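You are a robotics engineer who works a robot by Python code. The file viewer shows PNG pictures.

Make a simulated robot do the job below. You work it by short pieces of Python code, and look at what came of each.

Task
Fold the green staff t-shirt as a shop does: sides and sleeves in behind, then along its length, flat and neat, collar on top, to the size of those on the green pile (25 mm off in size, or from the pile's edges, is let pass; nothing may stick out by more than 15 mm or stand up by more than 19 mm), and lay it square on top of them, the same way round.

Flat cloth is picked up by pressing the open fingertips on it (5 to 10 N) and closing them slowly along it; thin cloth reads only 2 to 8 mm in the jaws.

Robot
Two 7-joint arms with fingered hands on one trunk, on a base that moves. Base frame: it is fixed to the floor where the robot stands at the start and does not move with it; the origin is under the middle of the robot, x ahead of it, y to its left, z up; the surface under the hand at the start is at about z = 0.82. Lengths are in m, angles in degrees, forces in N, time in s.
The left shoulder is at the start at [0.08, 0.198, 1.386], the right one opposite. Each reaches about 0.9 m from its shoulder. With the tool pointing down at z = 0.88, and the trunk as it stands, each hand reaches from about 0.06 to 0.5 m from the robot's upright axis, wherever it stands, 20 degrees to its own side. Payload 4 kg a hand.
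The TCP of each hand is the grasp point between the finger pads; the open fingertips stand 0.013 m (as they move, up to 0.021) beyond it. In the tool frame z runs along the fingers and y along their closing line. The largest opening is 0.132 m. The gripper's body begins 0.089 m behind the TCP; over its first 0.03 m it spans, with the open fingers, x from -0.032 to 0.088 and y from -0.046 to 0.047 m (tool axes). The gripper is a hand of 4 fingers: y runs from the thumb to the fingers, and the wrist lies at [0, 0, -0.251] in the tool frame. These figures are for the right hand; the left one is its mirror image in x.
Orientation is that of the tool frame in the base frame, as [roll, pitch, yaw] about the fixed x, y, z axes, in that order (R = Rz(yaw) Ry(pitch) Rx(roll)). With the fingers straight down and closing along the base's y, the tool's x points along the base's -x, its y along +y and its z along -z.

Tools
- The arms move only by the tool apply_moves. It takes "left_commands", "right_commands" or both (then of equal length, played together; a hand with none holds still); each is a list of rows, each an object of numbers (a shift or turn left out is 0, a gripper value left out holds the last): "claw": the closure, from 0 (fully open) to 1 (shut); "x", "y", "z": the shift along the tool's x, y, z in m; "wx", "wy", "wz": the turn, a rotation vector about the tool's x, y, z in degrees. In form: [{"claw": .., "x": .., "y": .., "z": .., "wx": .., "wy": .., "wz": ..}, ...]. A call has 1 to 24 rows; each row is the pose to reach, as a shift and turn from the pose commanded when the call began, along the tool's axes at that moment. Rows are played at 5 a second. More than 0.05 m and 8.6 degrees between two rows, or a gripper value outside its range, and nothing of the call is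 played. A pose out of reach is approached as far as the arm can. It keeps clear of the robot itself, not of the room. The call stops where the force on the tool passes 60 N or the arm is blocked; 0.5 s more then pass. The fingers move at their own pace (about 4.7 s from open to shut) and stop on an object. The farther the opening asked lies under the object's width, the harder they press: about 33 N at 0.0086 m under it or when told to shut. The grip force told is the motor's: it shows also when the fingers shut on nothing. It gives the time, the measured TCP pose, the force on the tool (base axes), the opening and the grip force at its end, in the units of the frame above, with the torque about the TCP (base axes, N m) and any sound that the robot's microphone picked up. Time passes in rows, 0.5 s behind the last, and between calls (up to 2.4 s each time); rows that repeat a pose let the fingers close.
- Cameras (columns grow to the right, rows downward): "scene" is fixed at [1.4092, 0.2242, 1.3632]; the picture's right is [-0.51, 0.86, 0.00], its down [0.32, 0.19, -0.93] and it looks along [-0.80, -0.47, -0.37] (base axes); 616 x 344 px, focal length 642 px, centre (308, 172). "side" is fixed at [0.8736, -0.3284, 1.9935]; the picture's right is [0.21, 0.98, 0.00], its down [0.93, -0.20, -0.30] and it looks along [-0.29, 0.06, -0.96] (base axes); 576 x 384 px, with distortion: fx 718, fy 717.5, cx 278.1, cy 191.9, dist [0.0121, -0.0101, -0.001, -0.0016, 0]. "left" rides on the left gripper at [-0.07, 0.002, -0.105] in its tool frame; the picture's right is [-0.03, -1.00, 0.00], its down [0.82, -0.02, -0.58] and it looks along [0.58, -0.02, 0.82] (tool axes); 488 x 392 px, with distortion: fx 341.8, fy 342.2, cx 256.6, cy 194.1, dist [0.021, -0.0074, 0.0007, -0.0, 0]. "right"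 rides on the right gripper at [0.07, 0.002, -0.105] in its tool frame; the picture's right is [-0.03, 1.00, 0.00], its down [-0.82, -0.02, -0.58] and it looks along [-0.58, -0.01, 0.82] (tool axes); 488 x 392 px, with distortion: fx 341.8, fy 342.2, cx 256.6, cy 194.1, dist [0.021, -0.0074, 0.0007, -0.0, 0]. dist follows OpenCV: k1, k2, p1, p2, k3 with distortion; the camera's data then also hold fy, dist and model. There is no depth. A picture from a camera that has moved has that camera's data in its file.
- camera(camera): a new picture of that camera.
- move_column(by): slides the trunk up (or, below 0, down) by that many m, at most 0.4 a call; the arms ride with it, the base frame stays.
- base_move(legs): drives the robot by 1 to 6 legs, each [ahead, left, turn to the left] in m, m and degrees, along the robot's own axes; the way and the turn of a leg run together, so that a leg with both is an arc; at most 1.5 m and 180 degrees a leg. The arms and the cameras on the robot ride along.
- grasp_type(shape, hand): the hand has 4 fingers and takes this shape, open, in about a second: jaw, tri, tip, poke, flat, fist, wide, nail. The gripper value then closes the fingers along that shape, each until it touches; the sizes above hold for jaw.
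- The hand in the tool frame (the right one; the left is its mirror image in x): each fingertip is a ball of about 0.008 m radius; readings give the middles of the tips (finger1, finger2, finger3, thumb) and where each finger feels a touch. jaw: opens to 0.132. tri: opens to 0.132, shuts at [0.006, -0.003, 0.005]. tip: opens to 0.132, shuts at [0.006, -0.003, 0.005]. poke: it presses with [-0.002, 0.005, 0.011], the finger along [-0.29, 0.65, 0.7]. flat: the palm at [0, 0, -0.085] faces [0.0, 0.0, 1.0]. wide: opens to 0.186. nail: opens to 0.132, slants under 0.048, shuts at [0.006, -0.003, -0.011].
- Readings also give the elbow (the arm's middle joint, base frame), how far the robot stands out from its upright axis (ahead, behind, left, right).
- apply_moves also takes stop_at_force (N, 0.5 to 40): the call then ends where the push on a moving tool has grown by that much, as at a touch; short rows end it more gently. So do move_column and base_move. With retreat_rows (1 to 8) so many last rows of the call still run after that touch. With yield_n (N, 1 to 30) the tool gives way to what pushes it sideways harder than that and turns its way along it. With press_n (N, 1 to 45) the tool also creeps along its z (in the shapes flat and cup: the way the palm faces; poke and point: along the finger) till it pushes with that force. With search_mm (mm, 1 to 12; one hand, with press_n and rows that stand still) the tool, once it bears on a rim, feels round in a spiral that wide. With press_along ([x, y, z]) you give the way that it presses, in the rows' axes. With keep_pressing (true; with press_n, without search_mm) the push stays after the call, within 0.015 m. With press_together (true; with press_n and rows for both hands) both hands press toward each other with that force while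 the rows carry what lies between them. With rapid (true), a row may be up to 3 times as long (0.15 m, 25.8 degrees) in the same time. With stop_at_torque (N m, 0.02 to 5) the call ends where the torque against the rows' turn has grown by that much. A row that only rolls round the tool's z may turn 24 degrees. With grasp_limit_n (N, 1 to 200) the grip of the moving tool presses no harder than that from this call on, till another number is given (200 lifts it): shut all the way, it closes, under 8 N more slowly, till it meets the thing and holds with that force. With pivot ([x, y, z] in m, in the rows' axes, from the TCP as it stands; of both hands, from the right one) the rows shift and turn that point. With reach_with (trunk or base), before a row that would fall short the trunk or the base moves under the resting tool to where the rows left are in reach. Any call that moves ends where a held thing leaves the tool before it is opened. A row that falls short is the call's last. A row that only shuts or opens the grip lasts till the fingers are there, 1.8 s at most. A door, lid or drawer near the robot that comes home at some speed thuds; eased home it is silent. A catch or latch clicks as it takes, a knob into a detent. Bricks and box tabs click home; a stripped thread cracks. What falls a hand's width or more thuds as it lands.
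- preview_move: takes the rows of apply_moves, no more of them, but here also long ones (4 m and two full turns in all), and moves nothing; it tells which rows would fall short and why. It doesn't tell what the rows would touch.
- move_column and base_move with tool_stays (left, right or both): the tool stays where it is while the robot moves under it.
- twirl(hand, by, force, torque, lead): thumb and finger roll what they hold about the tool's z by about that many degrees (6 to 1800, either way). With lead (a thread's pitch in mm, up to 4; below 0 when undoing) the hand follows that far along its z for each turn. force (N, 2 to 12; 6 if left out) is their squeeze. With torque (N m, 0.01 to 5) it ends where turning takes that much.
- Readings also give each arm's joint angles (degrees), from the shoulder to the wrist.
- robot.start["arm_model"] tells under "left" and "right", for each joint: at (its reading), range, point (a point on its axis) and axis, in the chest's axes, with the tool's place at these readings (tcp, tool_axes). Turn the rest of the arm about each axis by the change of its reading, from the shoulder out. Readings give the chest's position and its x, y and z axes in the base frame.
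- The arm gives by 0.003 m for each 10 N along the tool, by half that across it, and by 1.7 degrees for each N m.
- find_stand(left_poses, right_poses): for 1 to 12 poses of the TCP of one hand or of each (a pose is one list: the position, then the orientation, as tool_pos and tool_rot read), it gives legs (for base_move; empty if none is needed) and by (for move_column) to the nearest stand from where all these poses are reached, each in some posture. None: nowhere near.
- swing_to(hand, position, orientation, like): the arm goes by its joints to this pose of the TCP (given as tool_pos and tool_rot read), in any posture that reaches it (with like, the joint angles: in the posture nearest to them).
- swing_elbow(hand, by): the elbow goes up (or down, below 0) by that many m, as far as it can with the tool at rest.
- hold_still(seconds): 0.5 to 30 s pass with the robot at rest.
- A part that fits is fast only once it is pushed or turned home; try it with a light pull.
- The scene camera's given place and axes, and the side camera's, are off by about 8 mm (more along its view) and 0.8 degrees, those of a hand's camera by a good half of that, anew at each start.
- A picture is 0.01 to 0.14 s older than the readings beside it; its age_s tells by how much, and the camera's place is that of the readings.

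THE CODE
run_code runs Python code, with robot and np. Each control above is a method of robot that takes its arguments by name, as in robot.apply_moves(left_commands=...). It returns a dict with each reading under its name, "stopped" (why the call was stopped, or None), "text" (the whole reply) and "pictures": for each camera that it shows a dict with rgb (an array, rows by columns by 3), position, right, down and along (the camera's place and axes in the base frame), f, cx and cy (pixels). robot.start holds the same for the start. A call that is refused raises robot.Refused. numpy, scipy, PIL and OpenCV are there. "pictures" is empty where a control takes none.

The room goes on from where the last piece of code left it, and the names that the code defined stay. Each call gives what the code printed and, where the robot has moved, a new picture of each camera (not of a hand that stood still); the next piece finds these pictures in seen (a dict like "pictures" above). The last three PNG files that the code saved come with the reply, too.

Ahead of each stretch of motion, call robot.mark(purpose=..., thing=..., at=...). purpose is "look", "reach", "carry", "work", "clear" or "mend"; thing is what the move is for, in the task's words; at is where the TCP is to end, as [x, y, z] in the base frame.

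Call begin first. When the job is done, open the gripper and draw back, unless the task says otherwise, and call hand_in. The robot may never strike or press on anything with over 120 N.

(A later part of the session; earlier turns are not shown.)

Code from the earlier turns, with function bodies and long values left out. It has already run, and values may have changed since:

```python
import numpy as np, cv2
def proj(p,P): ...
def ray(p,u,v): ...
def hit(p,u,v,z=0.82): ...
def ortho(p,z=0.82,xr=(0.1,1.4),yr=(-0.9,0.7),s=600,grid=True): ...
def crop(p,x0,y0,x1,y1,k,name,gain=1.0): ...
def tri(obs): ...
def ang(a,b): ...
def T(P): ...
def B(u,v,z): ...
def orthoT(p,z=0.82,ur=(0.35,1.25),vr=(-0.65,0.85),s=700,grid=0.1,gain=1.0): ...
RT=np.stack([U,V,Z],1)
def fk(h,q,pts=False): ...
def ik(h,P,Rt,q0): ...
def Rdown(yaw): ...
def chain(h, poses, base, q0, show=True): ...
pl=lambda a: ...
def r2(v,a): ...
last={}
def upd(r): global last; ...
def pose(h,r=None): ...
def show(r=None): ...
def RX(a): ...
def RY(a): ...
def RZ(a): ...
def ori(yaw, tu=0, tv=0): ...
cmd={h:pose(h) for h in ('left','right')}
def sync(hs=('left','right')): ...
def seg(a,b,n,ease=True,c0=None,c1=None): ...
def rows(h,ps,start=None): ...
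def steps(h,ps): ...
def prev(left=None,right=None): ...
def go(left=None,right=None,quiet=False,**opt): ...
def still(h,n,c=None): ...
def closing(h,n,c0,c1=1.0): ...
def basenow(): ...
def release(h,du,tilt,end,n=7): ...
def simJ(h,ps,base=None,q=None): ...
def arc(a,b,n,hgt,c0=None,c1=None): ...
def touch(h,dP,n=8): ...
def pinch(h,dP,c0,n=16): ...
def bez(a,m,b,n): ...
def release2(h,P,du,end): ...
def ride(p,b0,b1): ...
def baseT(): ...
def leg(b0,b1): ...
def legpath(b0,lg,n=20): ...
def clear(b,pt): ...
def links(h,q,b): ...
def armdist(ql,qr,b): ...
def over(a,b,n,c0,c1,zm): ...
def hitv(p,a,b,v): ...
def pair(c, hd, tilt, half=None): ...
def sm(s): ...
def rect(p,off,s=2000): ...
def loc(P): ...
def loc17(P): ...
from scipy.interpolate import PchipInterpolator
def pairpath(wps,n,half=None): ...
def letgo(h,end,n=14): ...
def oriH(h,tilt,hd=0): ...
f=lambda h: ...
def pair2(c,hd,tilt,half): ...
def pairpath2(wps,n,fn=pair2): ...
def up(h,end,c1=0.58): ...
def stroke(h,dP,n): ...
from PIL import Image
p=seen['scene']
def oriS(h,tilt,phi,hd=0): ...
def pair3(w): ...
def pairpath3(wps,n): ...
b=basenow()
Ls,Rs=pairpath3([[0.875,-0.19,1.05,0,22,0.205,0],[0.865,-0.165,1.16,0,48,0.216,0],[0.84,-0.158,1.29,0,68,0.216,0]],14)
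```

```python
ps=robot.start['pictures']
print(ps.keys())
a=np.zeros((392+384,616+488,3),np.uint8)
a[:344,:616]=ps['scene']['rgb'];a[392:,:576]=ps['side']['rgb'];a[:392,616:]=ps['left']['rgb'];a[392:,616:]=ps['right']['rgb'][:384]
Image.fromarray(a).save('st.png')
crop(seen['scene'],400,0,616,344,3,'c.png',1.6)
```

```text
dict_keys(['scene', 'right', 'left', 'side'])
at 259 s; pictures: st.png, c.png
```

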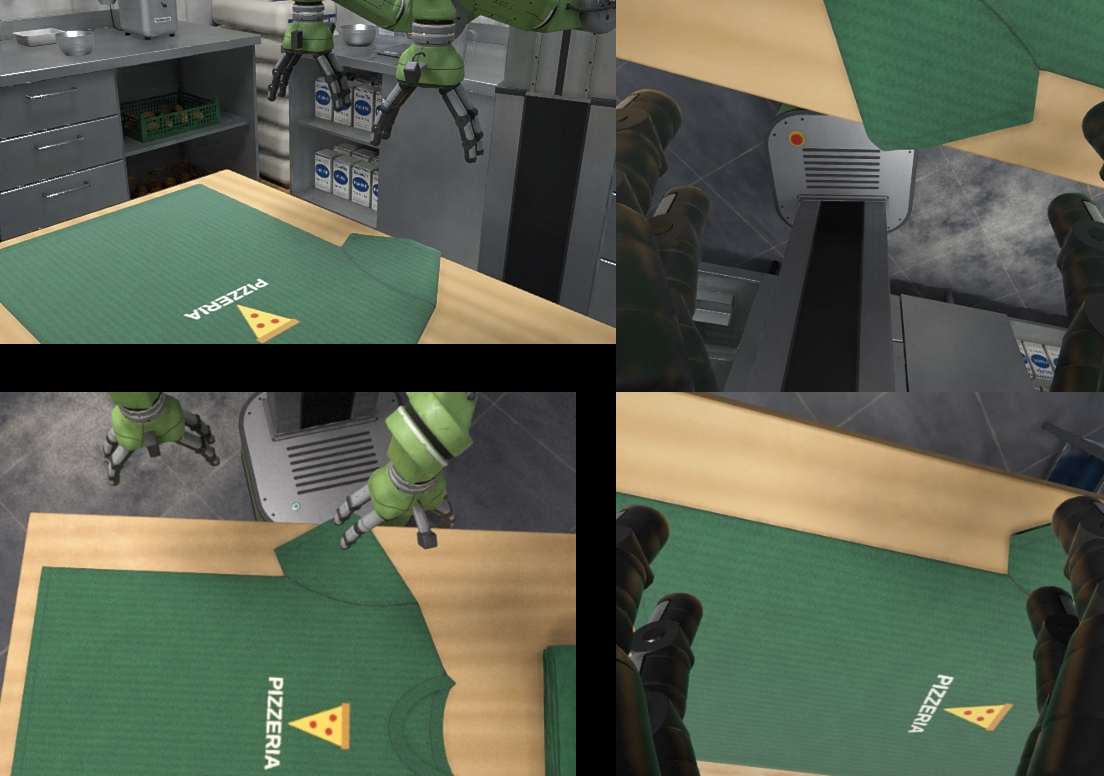

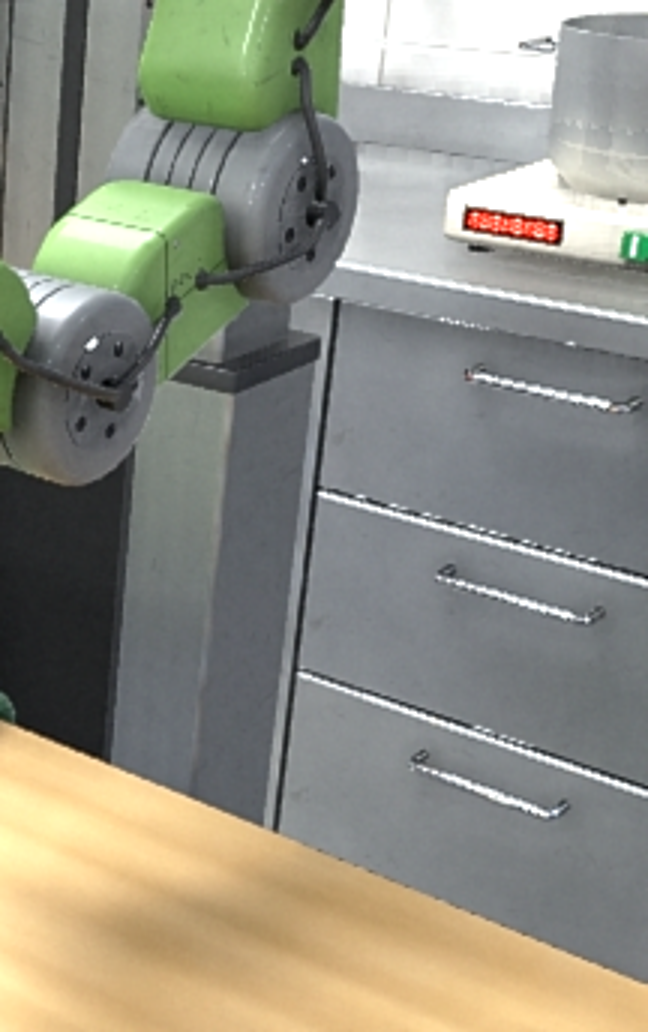

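```python
p=robot.start['pictures']['left']
for (x,y) in [(900-616,283),(1000-616,299),(700-616,262),(765-616,272)]:
    print((x,y),np.round(T(hit(p,x,y,0.0)),2))
print('door corner',np.round(T(hit(p,902-616,296,0.1)),2),np.round(T(hit(p,1008-616,311,0.1)),2))
p=seen['scene']
for (x,y) in [(514,88),(615,107)]:
    print((x,y),[np.round(T(hit(p,x,y,z)),2) for z in (0.85,0.9)])
```

```text
(284, 283) [-0.68 -0.44  0.  ]
(384, 299) [-0.65 -0.99  0.  ]
(84, 262) [-0.79  0.53  0.  ]
(149, 272) [-0.78  0.22  0.  ]
door corner [-0.65 -0.44  0.1 ] [-0.62 -0.98  0.1 ]
(514, 88) [array([-0.58, -0.38,  0.85]), array([-0.4 , -0.29,  0.9 ])]
(615, 107) [array([-0.59, -0.07,  0.85]), array([-0.4 , -0.01,  0.9 ])]
at 259 s; pictures: none, as the robot has not moved
```

```python
robot.mark(purpose='mend',thing='green staff t-shirt, hung by its hem to unroll',at=B(0.41,-0.158,1.29).tolist())
r=upd(robot.base_move(legs=[[-0.43,0,0]]));sync();show()
c0=(cmd['left'][0]+cmd['right'][0])/2;b=baseT();print(c0,b)
Ls,Rs=pairpath3([[c0[0],c0[1],c0[2],0,22,0.205,0],[c0[0]-0.01,b[1]-0.007,1.16,0,48,0.216,0],[c0[0]-0.035,b[1],1.29,0,68,0.216,0]],14)
r=go(Ls,Rs)
```

```text
t 262.4 stopped None
base [-0.099 -0.167] 0.2 chest z 1.3114
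left [0.4485, 0.0145, 1.0495] z [ 0.375  0.002 -0.927] x [0.927 0.004 0.375] F [ 1.868 -0.035  1.1  ] w 0.0106 g 33.6 q [-3.3, -5.3, 61.1, 82.4, 110.5, 157.3, 24.6]
right [0.4495, -0.3964, 1.0495] z [ 0.376 -0.    -0.927] x [-0.927  0.001 -0.376] F [ 1.705 -1.006 -2.   ] w 0.0062 g 33.1 q [5.7, -5.3, 61.4, 81.8, 115.3, 156.1, 18.7]
[ 0.449 -0.191  1.05 ] (np.float64(-0.09852673942184229), np.float64(-0.1670710376423765), np.float64(0.24999999999999822))
t 266.1 stopped None
base [-0.099 -0.167] 0.2 chest z 1.3108
left [0.4158, 0.0484, 1.2889] z [ 0.927 -0.001 -0.376] x [ 0.376 -0.001  0.927] F [-0.019 -0.728 -1.7  ] w 0.0106 g 33.2 q [3.7, -4.0, 60.7, 120.2, 129.8, 139.9, 35.9]
right [0.4156, -0.383, 1.2894] z [ 0.928  0.002 -0.373] x [-0.373 -0.001 -0.928] F [ 0.851  3.111 -1.2  ] w 0.0062 g 33.2 q [7.0, -3.9, 60.5, 120.2, 133.2, 139.7, 35.9]
at 267 s; pictures: scene, right, left, side
```

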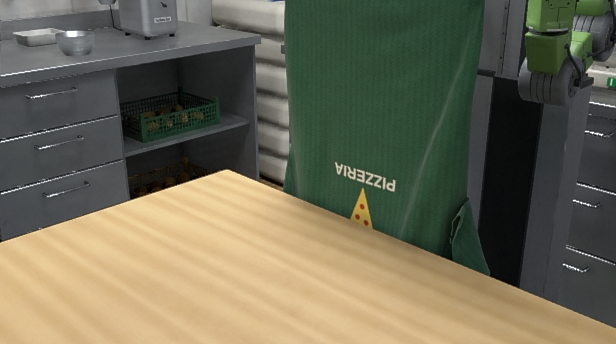

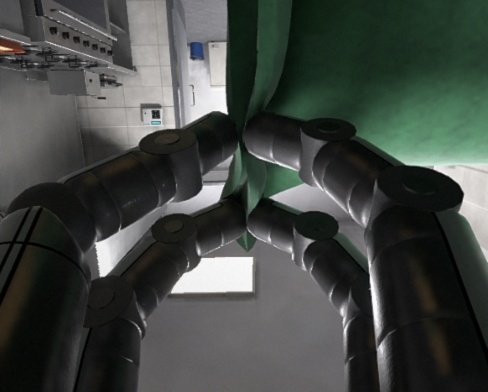

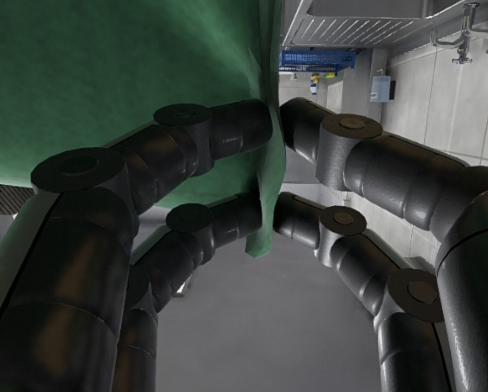

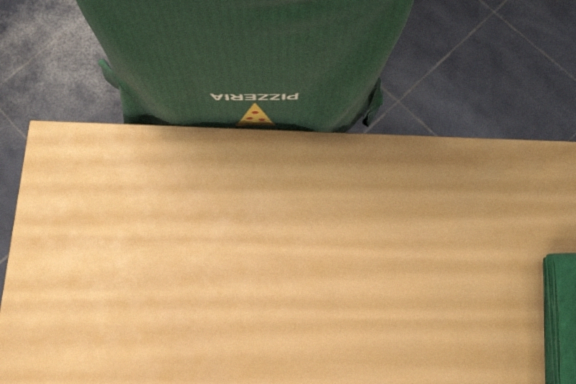

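```python
def onu(p,x,y,uu):
    o=T(p['position']);dd=RT.T@ray(p,x,y);return np.round(o+dd*(uu-o[0])/dd[0],3)
p=seen['side']
for xy in [(78,0),(122,90),(375,90),(413,0),(255,102),(103,65),(383,100)]: print(xy,onu(p,*xy,0.42))
p=seen['scene']
for xy in [(286,5),(290,140),(485,5),(468,190),(363,188),(490,275),(450,245)]: print(xy,onu(p,*xy,0.42))
crop(seen['side'],60,0,440,150,3,'c.png',1.8)
crop(seen['scene'],260,0,520,300,3,'c2.png',1.8)
```

```text
(78, 0) [ 0.42  -0.384  1.165]
(122, 90) [ 0.42  -0.383  0.892]
(375, 90) [0.42  0.036 0.929]
(413, 0) [0.42  0.05  1.195]
(255, 102) [ 0.42  -0.161  0.864]
(103, 65) [ 0.42  -0.394  0.981]
(383, 100) [0.42  0.054 0.892]
(286, 5) [ 0.42  -0.379  1.2  ]
(290, 140) [ 0.42  -0.372  0.92 ]
(485, 5) [0.42  0.058 1.239]
(468, 190) [0.42  0.061 0.936]
(363, 188) [ 0.42  -0.167  0.871]
(490, 275) [0.42  0.119 0.797]
(450, 245) [0.42  0.036 0.823]
at 267 s; pictures: c.png, c2.png
```

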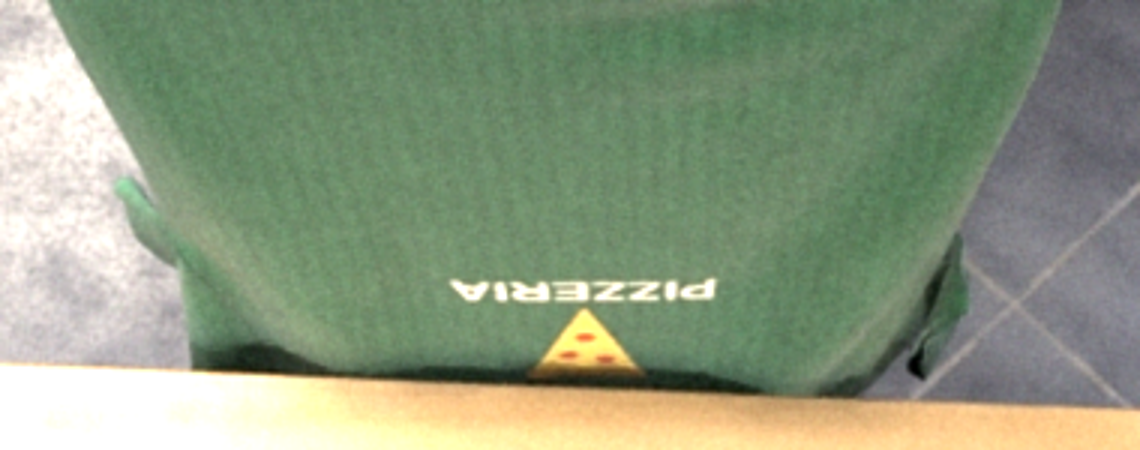

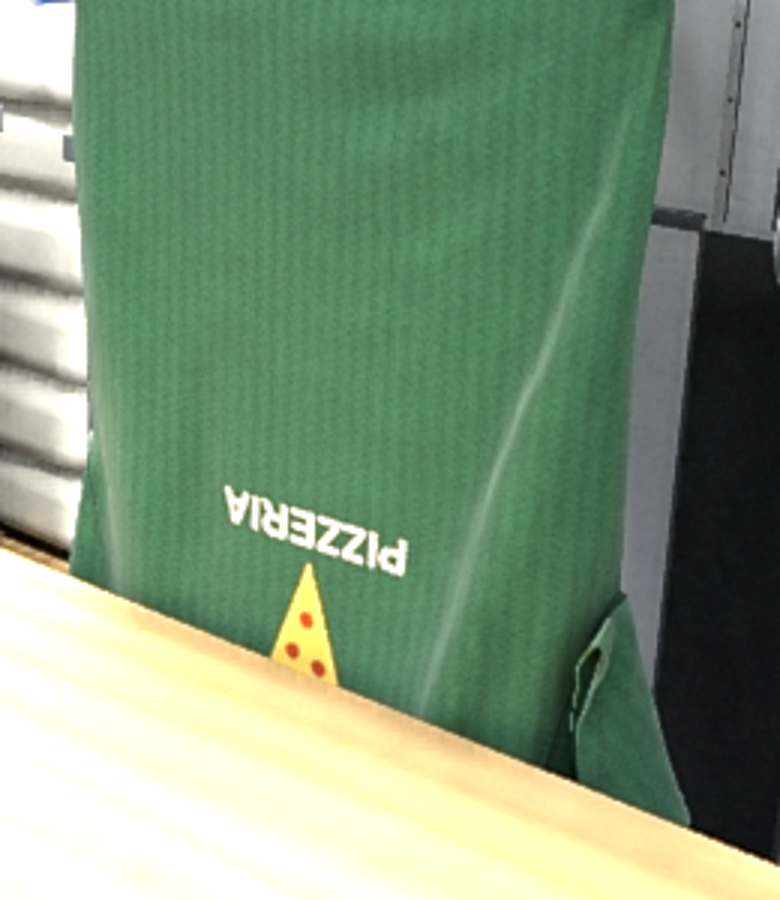

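```python
b=basenow();vc=-0.16
Ls,Rs=pairpath3([[0.4157,-0.167,1.289,0,68,0.216,0],[0.415,-0.165,1.08,0,42,0.217,0],[0.435,-0.163,0.96,0,20,0.218,0],[0.50,vc,0.905,0,10,0.218,0]],18)
JL=simJ('left',Ls);JR=simJ('right',Rs)
print(np.round(JL[1::2],1));print(np.round(JR[1::4],1))
prev(Ls,Rs)
print(last['left_elbow'] if 'left_elbow' in last else [k for k in last])
```

```text
[[  2.9  -6.1  57.2 121.7 130.3 138.2  36.9   0. ]
 [  2.9  -9.1  53.4 123.  131.2 136.8  37.6   0. ]
 [  2.9 -11.9  49.6 122.4 131.7 135.8  37.9   0. ]
 [  2.8 -13.6  46.6 119.  131.3 135.8  37.5   0. ]
 [  2.7 -13.3  44.8 112.3 129.7 137.5  36.    0. ]
 [  2.5  -9.6  43.6 101.3 126.9 140.5  33.5   0. ]
 [  2.4  -3.7  40.5  90.8 126.  141.2  32.9   0. ]
 [  2.3   6.4  34.6  79.7 128.1 137.9  35.3   0. ]
 [  2.2  15.1  29.1  71.2 130.9 133.6  38.3   0. ]]
[[  7.4  -6.2  57.2 121.9 134.2 138.2  36.5   0. ]
 [  6.5 -12.3  49.8 122.4 134.5 135.6  37.    0. ]
 [  5.2 -13.9  45.3 112.2 131.2 137.2  35.1   0. ]
 [  3.8  -4.3  41.2  90.7 126.6 140.9  32.4   0. ]
 [  2.7  14.4  29.8  71.2 131.1 133.6  38.3   0. ]]
left max step [0.029 5.168]
right max step [0.029 5.168]
every row is in reach
left fingertips at the last pose, as now bent (base frame): [[0.482, -0.071, 0.899], [0.516, -0.081, 0.905], [0.52, -0.066, 0.904], [0.486, -0.055, 0.898]]
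right fingertips at the last pose, as now bent (base frame): [[0.376, -0.479, 0.898], [0.41, -0.488, 0.904], [0.407, -0.502, 0.905], [0.372, -0.494, 0.897]]
[0.135, 0.012, 1.081]
at 271 s; pictures: scene, side
```

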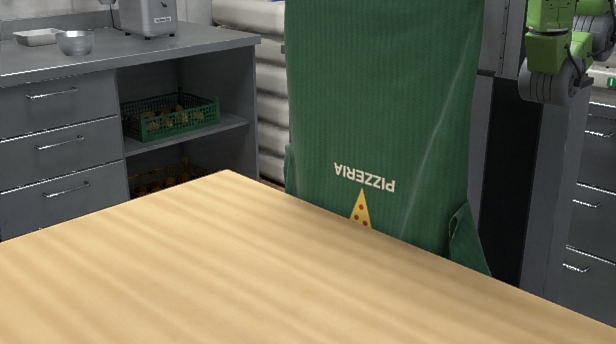

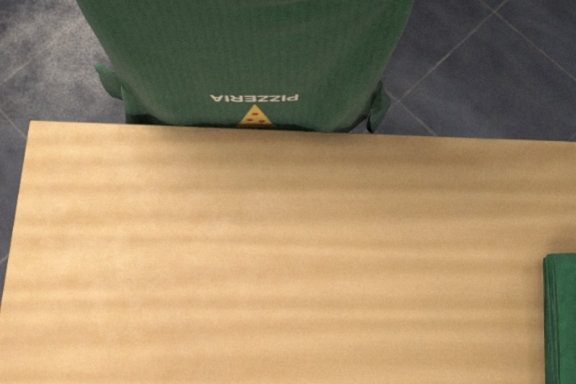

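```python
robot.mark(purpose='mend',thing='green staff t-shirt, laid flat face down',at=B(1.045,vc,0.85).tolist())
Ls,Rs=pairpath3([[0.4157,-0.167,1.289,0,68,0.216,0],[0.415,-0.165,1.08,0,42,0.216,0],[0.435,-0.163,0.96,0,20,0.216,0],[0.50,vc,0.905,0,10,0.216,0]],18)
r=go(Ls,Rs,quiet=True)
b=baseT()
r=upd(robot.base_move(legs=[leg(b,(0.315,-0.16,0))]));sync();show()
```

```text
t 280.3 stopped None
base [ 0.314 -0.154] -0.1 chest z 1.3109
left [0.9136, 0.0598, 0.9052] z [ 0.175  0.003 -0.984] x [ 0.984 -0.004  0.175] F [ 2.108  0.234 -0.9  ] w 0.0106 g 33.1 q [2.3, 14.8, 28.8, 72.4, 130.4, 134.4, 37.7]
right [0.912, -0.3714, 0.9056] z [ 0.174  0.001 -0.985] x [-0.985  0.003 -0.174] F [ 1.359 -0.063  0.5  ] w 0.0062 g 33.6 q [2.0, 14.4, 29.5, 72.1, 130.5, 134.4, 38.2]
at 281 s; pictures: scene, right, left, side
```

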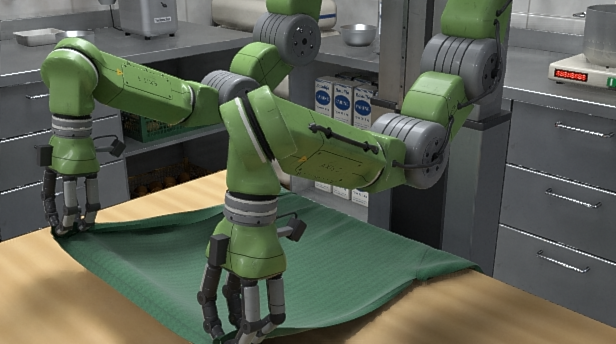

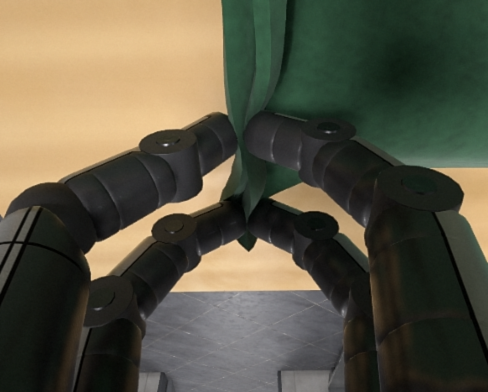

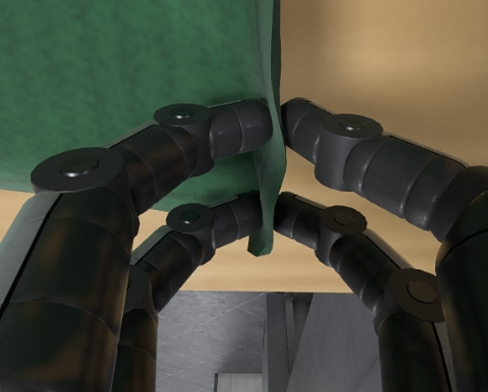

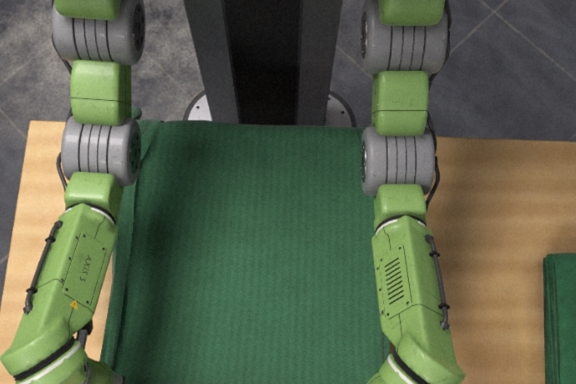

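```python
c0=(cmd['left'][0]+cmd['right'][0])/2
Ls,Rs=pairpath3([[c0[0],c0[1],c0[2],0,10,0.216,0],[0.99,c0[1],0.885,0,14,0.216,0],[1.055,c0[1],0.858,0,18,0.216,0]],10)
print(np.round(simJ('left',Ls)[1::2],1))
r=go(Ls,Rs)
```

```text
[[  2.1  19.5  24.9  69.1 134.2 128.6  42.    0. ]
 [  2.   26.3  19.4  63.7 139.8 119.3  47.7   0. ]
 [  1.9  34.3  13.1  56.3 145.8 108.   53.7   0. ]
 [  1.8  42.3   6.9  48.  151.1  96.6  58.9   0. ]
 [  1.8  48.4   2.3  41.2 154.6  88.2  62.4   0. ]]
t 287.6 stopped None
base [ 0.314 -0.154] -0.1 chest z 1.3109
left [1.0573, 0.0597, 0.8562] z [ 0.304 -0.003 -0.953] x [0.953 0.001 0.304] F [-0.396  1.137  0.2  ] w 0.0106 g 32.8 q [2.0, 47.6, 2.8, 42.6, 154.5, 89.5, 61.6]
right [1.0566, -0.3719, 0.8563] z [ 0.306 -0.001 -0.952] x [-0.952  0.004 -0.306] F [ 1.162  0.299 -0.3  ] w 0.0062 g 32.8 q [1.6, 47.3, 3.2, 42.6, 154.2, 89.4, 62.1]
at 288 s; pictures: scene, right, left, side
```

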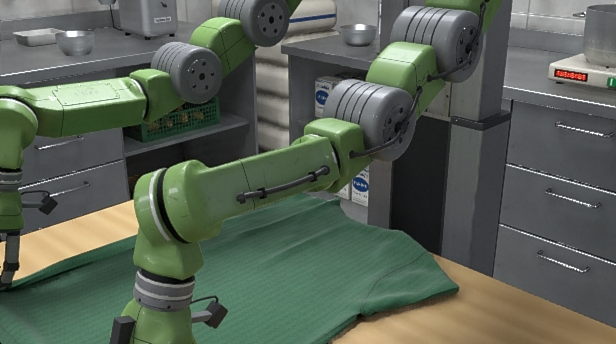

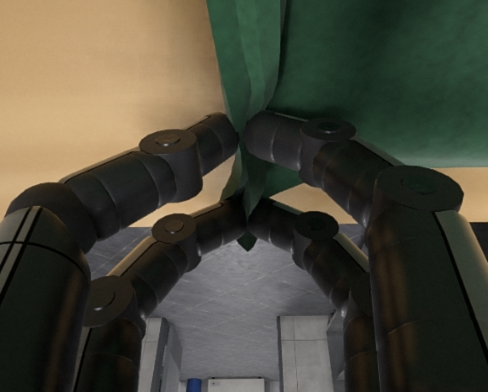

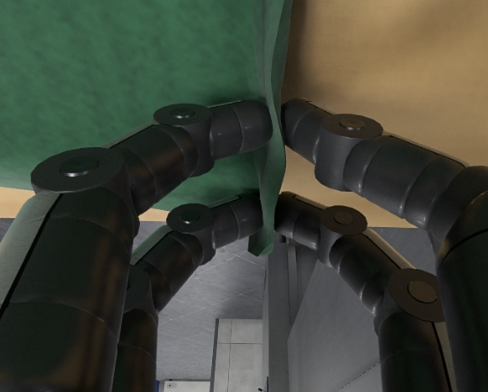

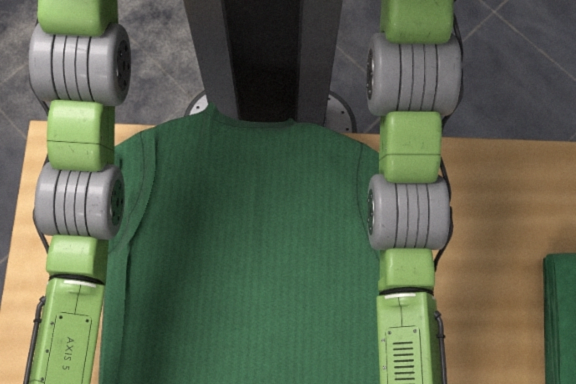

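```python
Image.fromarray(orthoT(seen['side'],0.826,(0.3,1.0),(-0.62,0.36),1100,0.05,1.6)).save('o.png')
Image.fromarray(orthoT(seen['scene'],0.826,(0.3,1.16),(-0.62,0.36),1100,0.05,1.5)).save('o2.png')
crop(seen['side'],20,90,260,384,4,'c.png',2.0)
```

```text
at 288 s; pictures: o.png, o2.png, c.png
```

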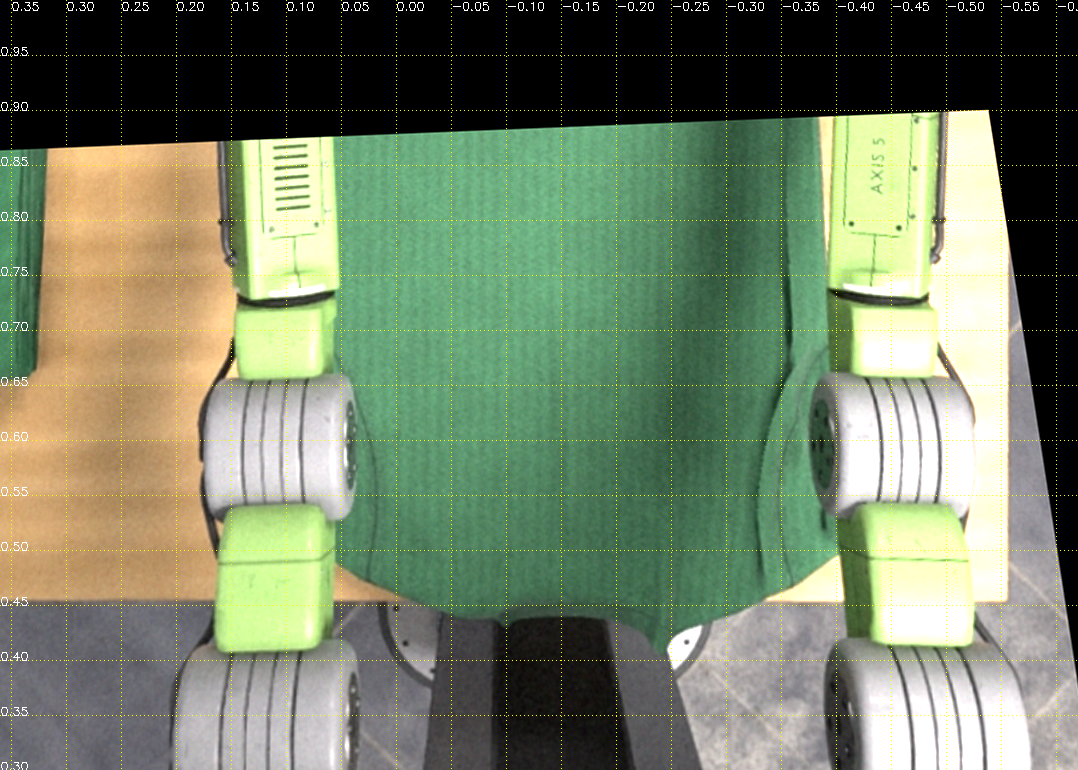

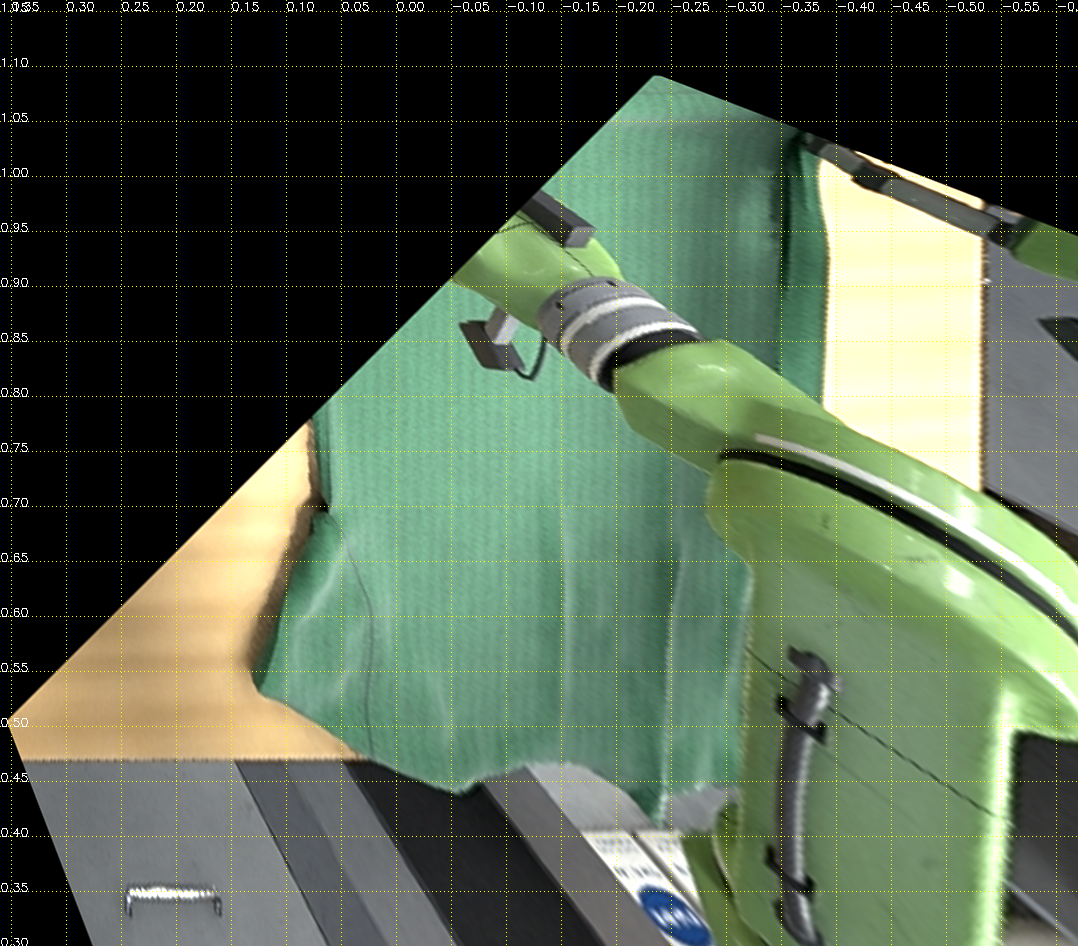

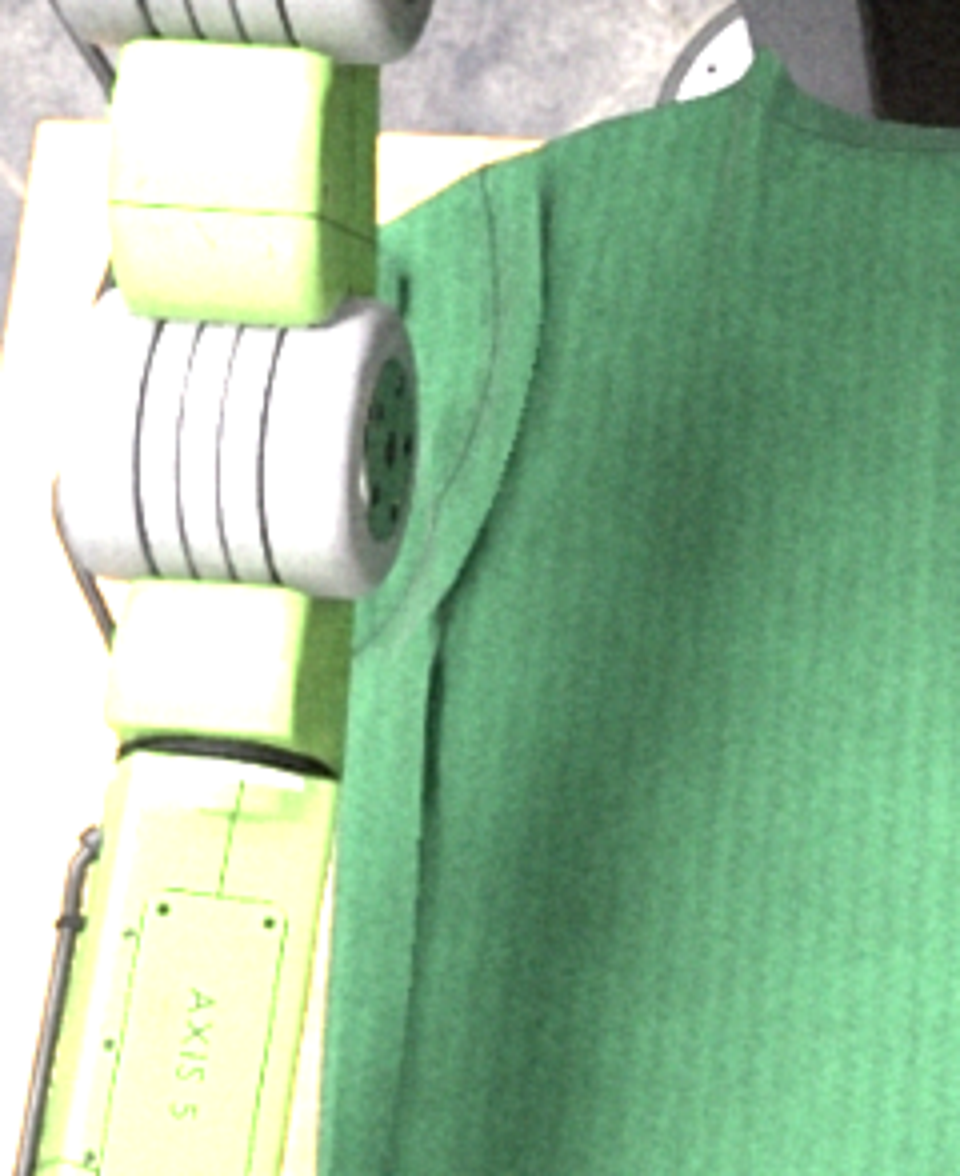

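```python
b=basenow()
im=seen['side']['rgb'].copy();im2=seen['scene']['rgb'].copy()
im=cv2.resize(im,None,fx=2,fy=2,interpolation=cv2.INTER_CUBIC);im2=cv2.resize(im2,None,fx=2,fy=2,interpolation=cv2.INTER_CUBIC)
for h in ('left','right'):
    L=links(h,np.array(last[h+'_joint angles']),b);print(h,np.round(L,3))
    for P in L:
        for I,p in ((im,seen['side']),(im2,seen['scene'])):
            x,y=proj(p,B(*P));cv2.circle(I,(int(x*2),int(y*2)),4,(255,0,0),-1)
for du in (0,0.05,0.1):
  for dv in (-0.1,0.1):
    pts=[proj(seen['scene'],B(b[0]+du,b[1]+dv,z)) for z in (0.7,1.0)]
    cv2.line(im2,tuple((pts[0]*2).astype(int)),tuple((pts[1]*2).astype(int)),(255,255,0) if dv>0 else (0,255,255),1)
Image.fromarray(im).save('a.png');Image.fromarray(im2).save('b.png')
```

```text
left [[0.396 0.043 1.311]
 [0.52  0.047 1.198]
 [0.673 0.052 1.119]
 [0.979 0.063 1.099]
 [1.057 0.061 0.861]]
right [[ 0.396 -0.352  1.311]
 [ 0.519 -0.356  1.198]
 [ 0.672 -0.36   1.119]
 [ 0.979 -0.369  1.1  ]
 [ 1.057 -0.369  0.861]]
at 288 s; pictures: a.png, b.png
```

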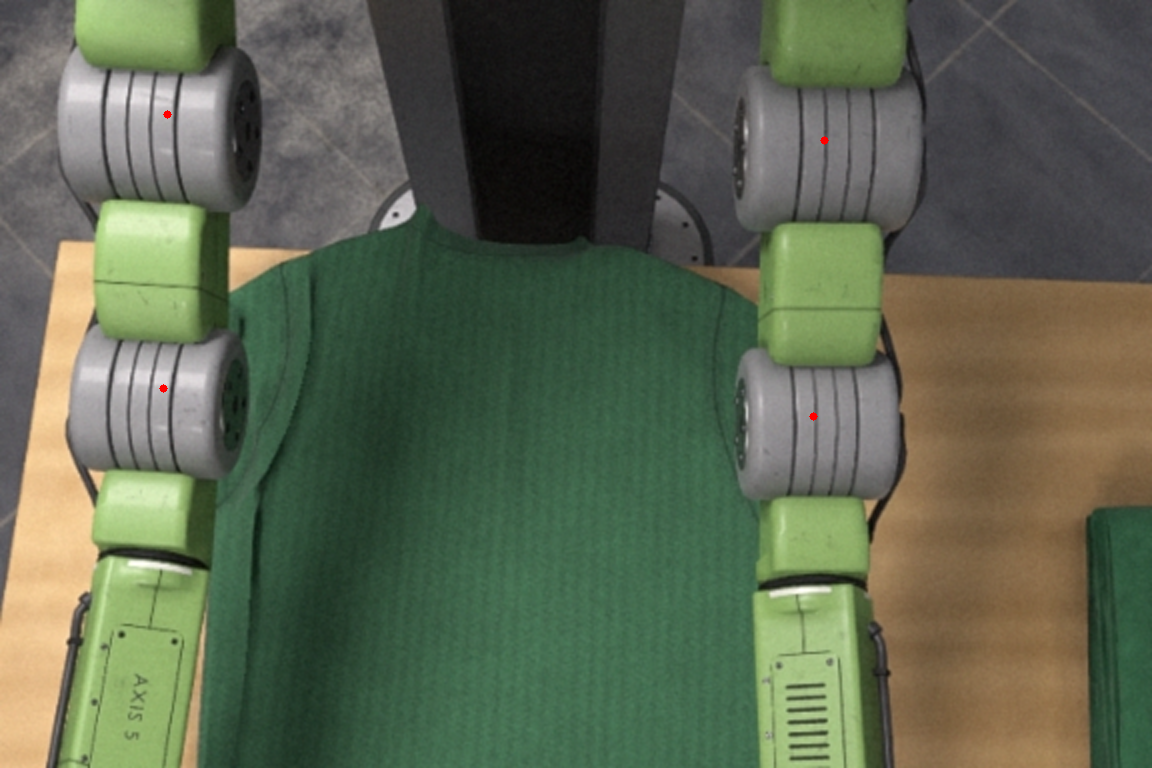

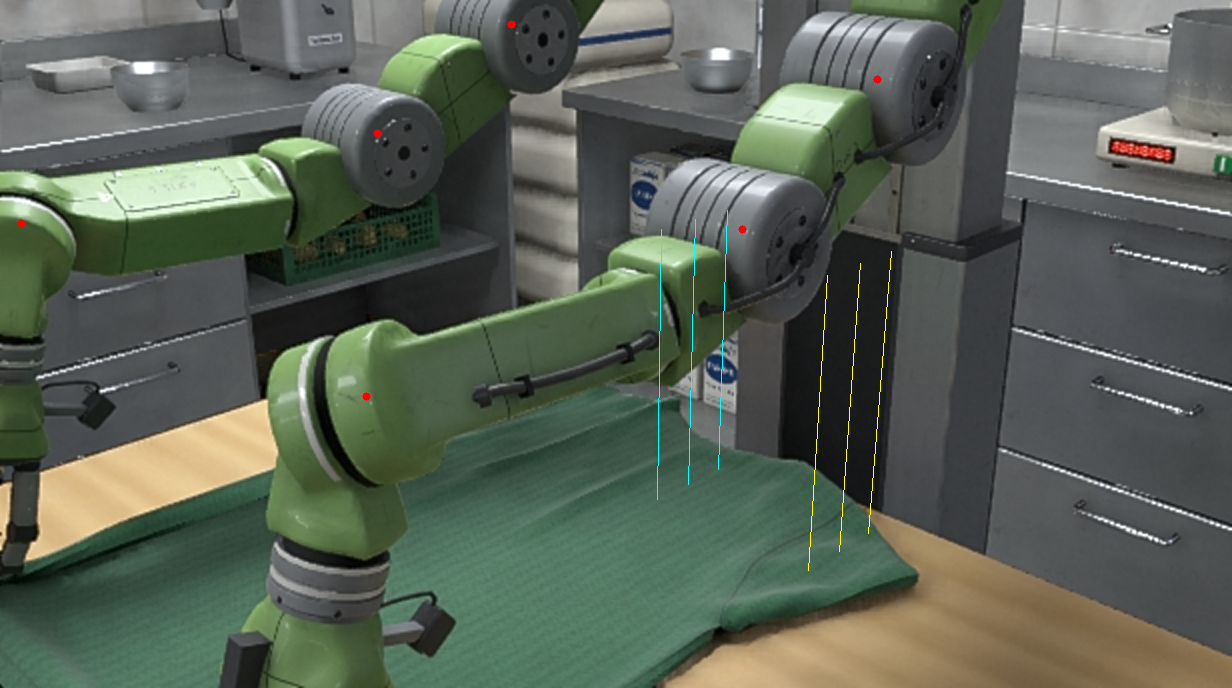

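```python
def oriG(h,tilt,tv,hd=0):
    # closing across (along v turned by hd); fingers tipped by tilt ahead and by tv to the left
    return RZ(hd)@RX(tv)@RY(-tilt)@ori(360 if h=='left' else 180)
def foldpath(h,P0,P1,hgt,n,o0,o1):
    out=[]
    for i in range(1,n+1):
        s=sm(i/n);a=np.pi*s
        k=(1-np.cos(a))/2*0.6+0.4*s
        P=np.array(P0)*(1-k)+np.array(P1)*k+[0,0,hgt*np.sin(a)**0.9 if s<1 else 0]
        o=np.array(o0)*(1-s)+np.array(o1)*s
        out.append((P,oriG(h,*o),None))
    return out
def test(bb,oF0,oF1,oN0,oN1,verbose=True):
    # right side fold
    F0=np.array([1.04,-0.375,0.837]);F1=np.array([1.04,-0.20,0.848]);N0=np.array([0.55,-0.44,0.837]);N1=np.array([0.55,-0.16,0.85])
    ql=simJ('left',seg(cmd['left'],(F0,oriG('left',*oF0)),6),bb)[-1]
    qr=simJ('right',seg(cmd['right'],(N0,oriG('right',*oN0)),8),bb)[-1]
    JL=np.vstack([ql,simJ('left',foldpath('left',F0,F1,0.08,8,oF0,oF1),bb,ql[:7])])
    JR=np.vstack([qr,simJ('right',foldpath('right',N0,N1,0.12,8,oN0,oN1),bb,qr[:7])])
    print(bb,oF0,oF1,oN0,oN1)
    print(np.round(JL[::4],0));print(np.round(JR[::2],0));print(np.round([armdist(a[:7],c[:7],bb) for a,c in zip(JL,JR)],3))
np.set_printoptions(suppress=True,linewidth=160)
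test((0.314,-0.154,-30,1.311),(20,0,-20),(15,-20,-10),(0,0,0),(0,0,0))
test((0.314,-0.154,-30,1.40),(25,0,-20),(15,-20,-10),(0,0,0),(0,-15,0))
```

```text
(0.314, -0.154, -30, 1.311) (20, 0, -20) (15, -20, -10) (0, 0, 0) (0, 0, 0)
[[ -4.  48.  -0.  41. 151.  83.  81.   0.]
 [  7.  33.  16.  62. 151. 112.  64.   0.]
 [ 19.  39. -12.  77. 162. 107.  61.   9.]]
[[-14. -34.  47.  97. 124. 143.  18.   0.]
 [-21. -46.  71.  92. 111. 159.  12.   0.]
 [-43. -57.  93.  82. 108. 162.  31.   0.]
 [-62. -39.  76.  80. 111. 159.  53.   0.]
 [-67. -26.  54.  82. 124. 143.  71.   0.]]
[0.309 0.305 0.293 0.269 0.231 0.19  0.155 0.139 0.137]
(0.314, -0.154, -30, 1.4) (25, 0, -20) (15, -20, -10) (0, 0, 0) (0, -15, 0)
[[ -5.  59. -12.  19. 158.  48.  98.   4.]
 [  7.  29.  13.  55. 160.  90.  72.   0.]
 [ 16.  38. -12.  63. 162.  90.  71.  32.]]
[[-14. -21.  18. 101. 137. 123.  31.   0.]
 [-24. -28.  32. 107. 120. 143.  26.   0.]
 [-50. -35.  53.  97. 100. 162.  34.   0.]
 [-69. -19.  42.  86. 101. 157.  57.   0.]
 [-75.  -6.  24.  80. 116. 139.  79.   0.]]
[0.326 0.305 0.28  0.248 0.201 0.151 0.121 0.122 0.136]
at 288 s; pictures: none, as the robot has not moved
```

```python
test((0.314,-0.154,-22,1.311),(28,0,-22),(22,-8,-12),(0,0,0),(20,12,0))
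test((0.314,-0.154,-30,1.311),(22,0,-22),(15,-8,-12),(0,0,0),(20,15,0))
test((0.314,-0.154,-15,1.311),(33,0,-25),(26,-8,-15),(0,0,0),(15,10,0))
```

```text
(0.314, -0.154, -22, 1.311) (28, 0, -22) (22, -8, -12) (0, 0, 0) (20, 12, 0)
[[-13.  49.  -2.  40. 153.  70.  86.   0.]
 [ -5.  33.  14.  62. 148. 101.  69.   0.]
 [  5.  28.  11.  63. 157.  94.  68.   0.]]
[[ -4.  71. -24.   4. 138. 123.  30. 176.]
 [ -9.  76. -24.   4. 129. 141.  20. 212.]
 [-33.  82. -24.   4. 120. 153.  34. 241.]
 [-60.  82. -24.   4. 129. 131.  84. 225.]
 [-73.  76. -24.   4. 131. 111. 117. 204.]]
[0.241 0.234 0.207 0.144 0.08  0.006 0.046 0.02  0.018]
(0.314, -0.154, -30, 1.311) (22, 0, -22) (15, -8, -12) (0, 0, 0) (20, 15, 0)
[[ -4.  45.   1.  45. 152.  82.  79.   0.]
 [  5.  32.  17.  62. 145. 112.  62.   0.]
 [ 15.  28.  13.  62. 154. 105.  61.   0.]]
[[-14. -34.  47.  97. 124. 143.  18.   0.]
 [-18. -45.  64. 100. 117. 156.  13.   0.]
 [-38. -46.  64. 111. 114. 162.  30.   0.]
 [-60. -30.  34. 123. 131. 137.  71.   0.]
 [-68. -28.  20. 121. 145. 107.  96.   0.]]
[0.309 0.31  0.303 0.281 0.249 0.219 0.204 0.207 0.218]
(0.314, -0.154, -15, 1.311) (33, 0, -25) (26, -8, -15) (0, 0, 0) (15, 10, 0)
[[-20.  54.  -6.  33. 157.  58.  88.   0.]
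 [-12.  36.  12.  59. 153.  92.  71.   0.]
 [ -3.  30.   9.  60. 161.  86.  69.   0.]]
[[  5. -40.  40. 111. 124. 143.  14.   0.]
 [ -1. -53.  59. 113. 114. 158.   9.   0.]
 [-28. -58.  66. 118. 111. 162.  33.   0.]
 [-55. -36.  38. 125. 118. 148.  70.   0.]
 [-63. -30.  21. 124. 135. 120.  97.   0.]]
[0.312 0.311 0.304 0.282 0.249 0.217 0.198 0.194 0.2  ]
at 288 s; pictures: none, as the robot has not moved
```

```python
def about(pose_,b,ang):
    c=np.array([b[0],b[1],0]);Rz=RZ(ang)
    return (c+Rz@(np.array(pose_[0])-c),Rz@pose_[1])+tuple(pose_[2:])
b=basenow();HD=-27
hovL=(np.array([1.03,-0.375,0.905]),oriG('left',23,0,-20));hovR=(np.array([0.545,-0.435,0.925]),oriG('right',5,0,0))
pL=about(hovL,b,-HD);pR=about(hovR,b,-HD);print(pL[0],pR[0])
def release(h,dz,dv,c,n=4):
    P,R=cmd[h];P1=P+[0,0,dz]
    out=seg((P,R),(P1,R),2,False)
    out+=[(P1+np.array([0,dv*(i+1)/n,0]),R,1+(c-1)*(i+1)/n) for i in range(n)]
    out+=[(P1+np.array([0,dv,0]),R,c)]*3
    return out
Ls=release('left',-0.012,0.012,0.66);Rs=release('right',-0.012,-0.012,0.66)
L2=[(p[0],p[1],0.58) for p in bez(Ls[-1][:2],Ls[-1][0]+[0,0,0.11],pL,15)]
R2=[(p[0],p[1],0.58) for p in bez(Rs[-1][:2],Rs[-1][0]+[-0.04,0,0.16],pR,15)]
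Ls+=L2;Rs+=R2
print(np.round(simJ('left',Ls)[::4],0));print(np.round(simJ('right',Rs)[::4],0))
prev(Ls,Rs)
```

```text
[ 1.052 -0.028  0.905] [ 0.647 -0.302  0.925]
[[  2.  47.   2.  42. 155.  88.  62.   0.]
 [  3.  48.   1.  41. 156.  86.  62.   0.]
 [  3.  48.   1.  41. 156.  86.  62.   0.]
 [  2.  44.   7.  48. 151.  96.  60.   0.]
 [ -1.  41.  11.  53. 147. 101.  63.   0.]
 [ -5.  40.  11.  55. 145. 100.  70.   0.]]
[[  2.  48.   2.  42. 155.  88.  62.   0.]
 [  3.  48.   1.  41. 156.  86.  62.   0.]
 [  3.  48.   1.  41. 156.  86.  62.   0.]
 [  3.  38.  14.  53. 147. 109.  46.   0.]
 [  2.  13.  39.  69. 128. 141.  19.   0.]
 [ -3. -29.  67.  85. 113. 159.   2.   0.]]
left max step [0.012 0.716]
right max step [0.044 2.491]
every row is in reach
left fingertips at the last pose, as now bent (base frame): [[0.997, -0.295, 0.895], [1.029, -0.3, 0.909], [1.032, -0.285, 0.908], [0.999, -0.279, 0.894]]
right fingertips at the last pose, as now bent (base frame): [[0.533, -0.45, 0.92], [0.569, -0.443, 0.922], [0.572, -0.457, 0.923], [0.537, -0.465, 0.919]]
at 291 s; pictures: scene, side
```

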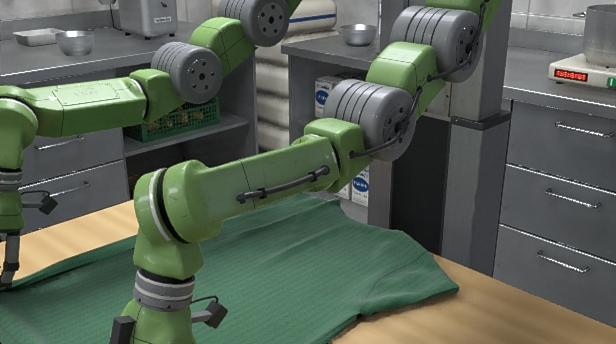

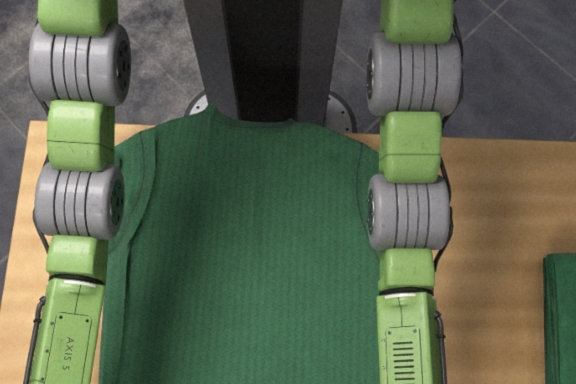

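```python
Ls=release('left',-0.009,0.012,0.66);Rs=release('right',-0.009,-0.012,0.66)
Ls+=[(p[0],p[1],0.58) for p in bez(Ls[-1][:2],Ls[-1][0]+[0,0,0.11],pL,15)]
Rs+=[(p[0],p[1],0.58) for p in bez(Rs[-1][:2],Rs[-1][0]+[-0.04,0,0.16],pR,15)]
robot.mark(purpose='reach',thing='green staff t-shirt, right hem corner and right sleeve',at=B(*hovL[0]).tolist())
r=go(Ls,Rs)
```

```text
t 296.1 stopped None
base [ 0.314 -0.154] -0.1 chest z 1.3149
left [1.0536, -0.0285, 0.9027] z [ 0.384  0.042 -0.923] x [0.916 0.113 0.386] F [-0.69   1.475  1.7  ] w 0.0539 g 0.1 q [-8.0, 42.4, 4.7, 55.8, 144.9, 96.9, 75.6]
right [0.6484, -0.3022, 0.9253] z [ 0.08   0.039 -0.996] x [-0.888 -0.451 -0.089] F [ 0.98 -1.4   0.3 ] w 0.0542 g 0.0 q [-10.4, -45.8, 61.0, 106.8, 111.1, 159.9, 3.6]
at 296 s; pictures: scene, right, left, side
```

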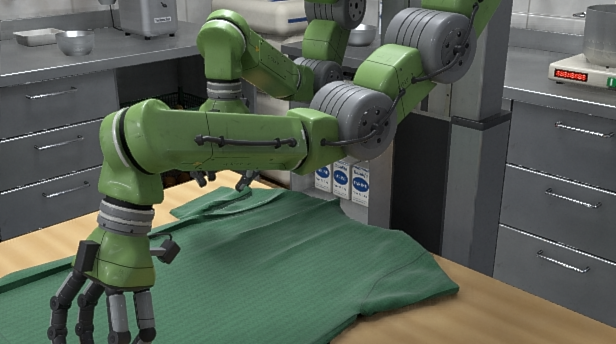

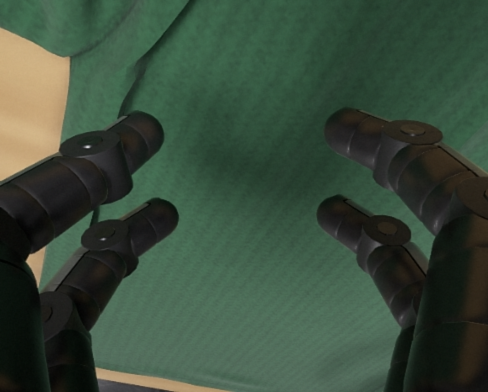

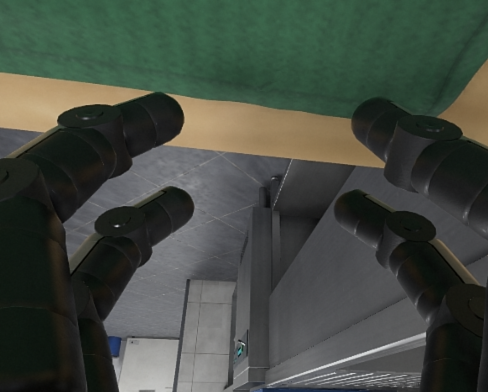

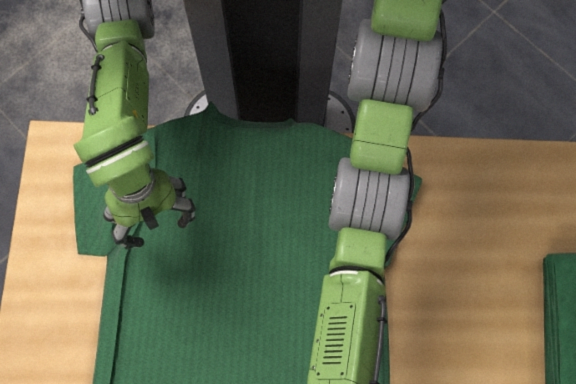

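```python
keep={k:v for k,v in seen.items()}
Image.fromarray(orthoT(seen['side'],0.826,(0.35,0.92),(-0.58,0.22),1400,0.05,1.7)).save('o.png')
crop(seen['scene'],150,170,330,250,6,'c.png',1.6)
A=orthoT(seen['right'],0.826,(0.55,1.16),(-0.58,0.22),1400,0.05,1.7);Bq=orthoT(seen['left'],0.826,(0.55,1.16),(-0.58,0.22),1400,0.05,1.4)
m=(Bq.sum(2)>0)&(np.arange(Bq.shape[1])[None,:]<520)&(np.arange(Bq.shape[0])[:,None]<250);A[m]=Bq[m]
Image.fromarray(A).save('o2.png')
```

```text
at 296 s; pictures: o.png, c.png, o2.png
```

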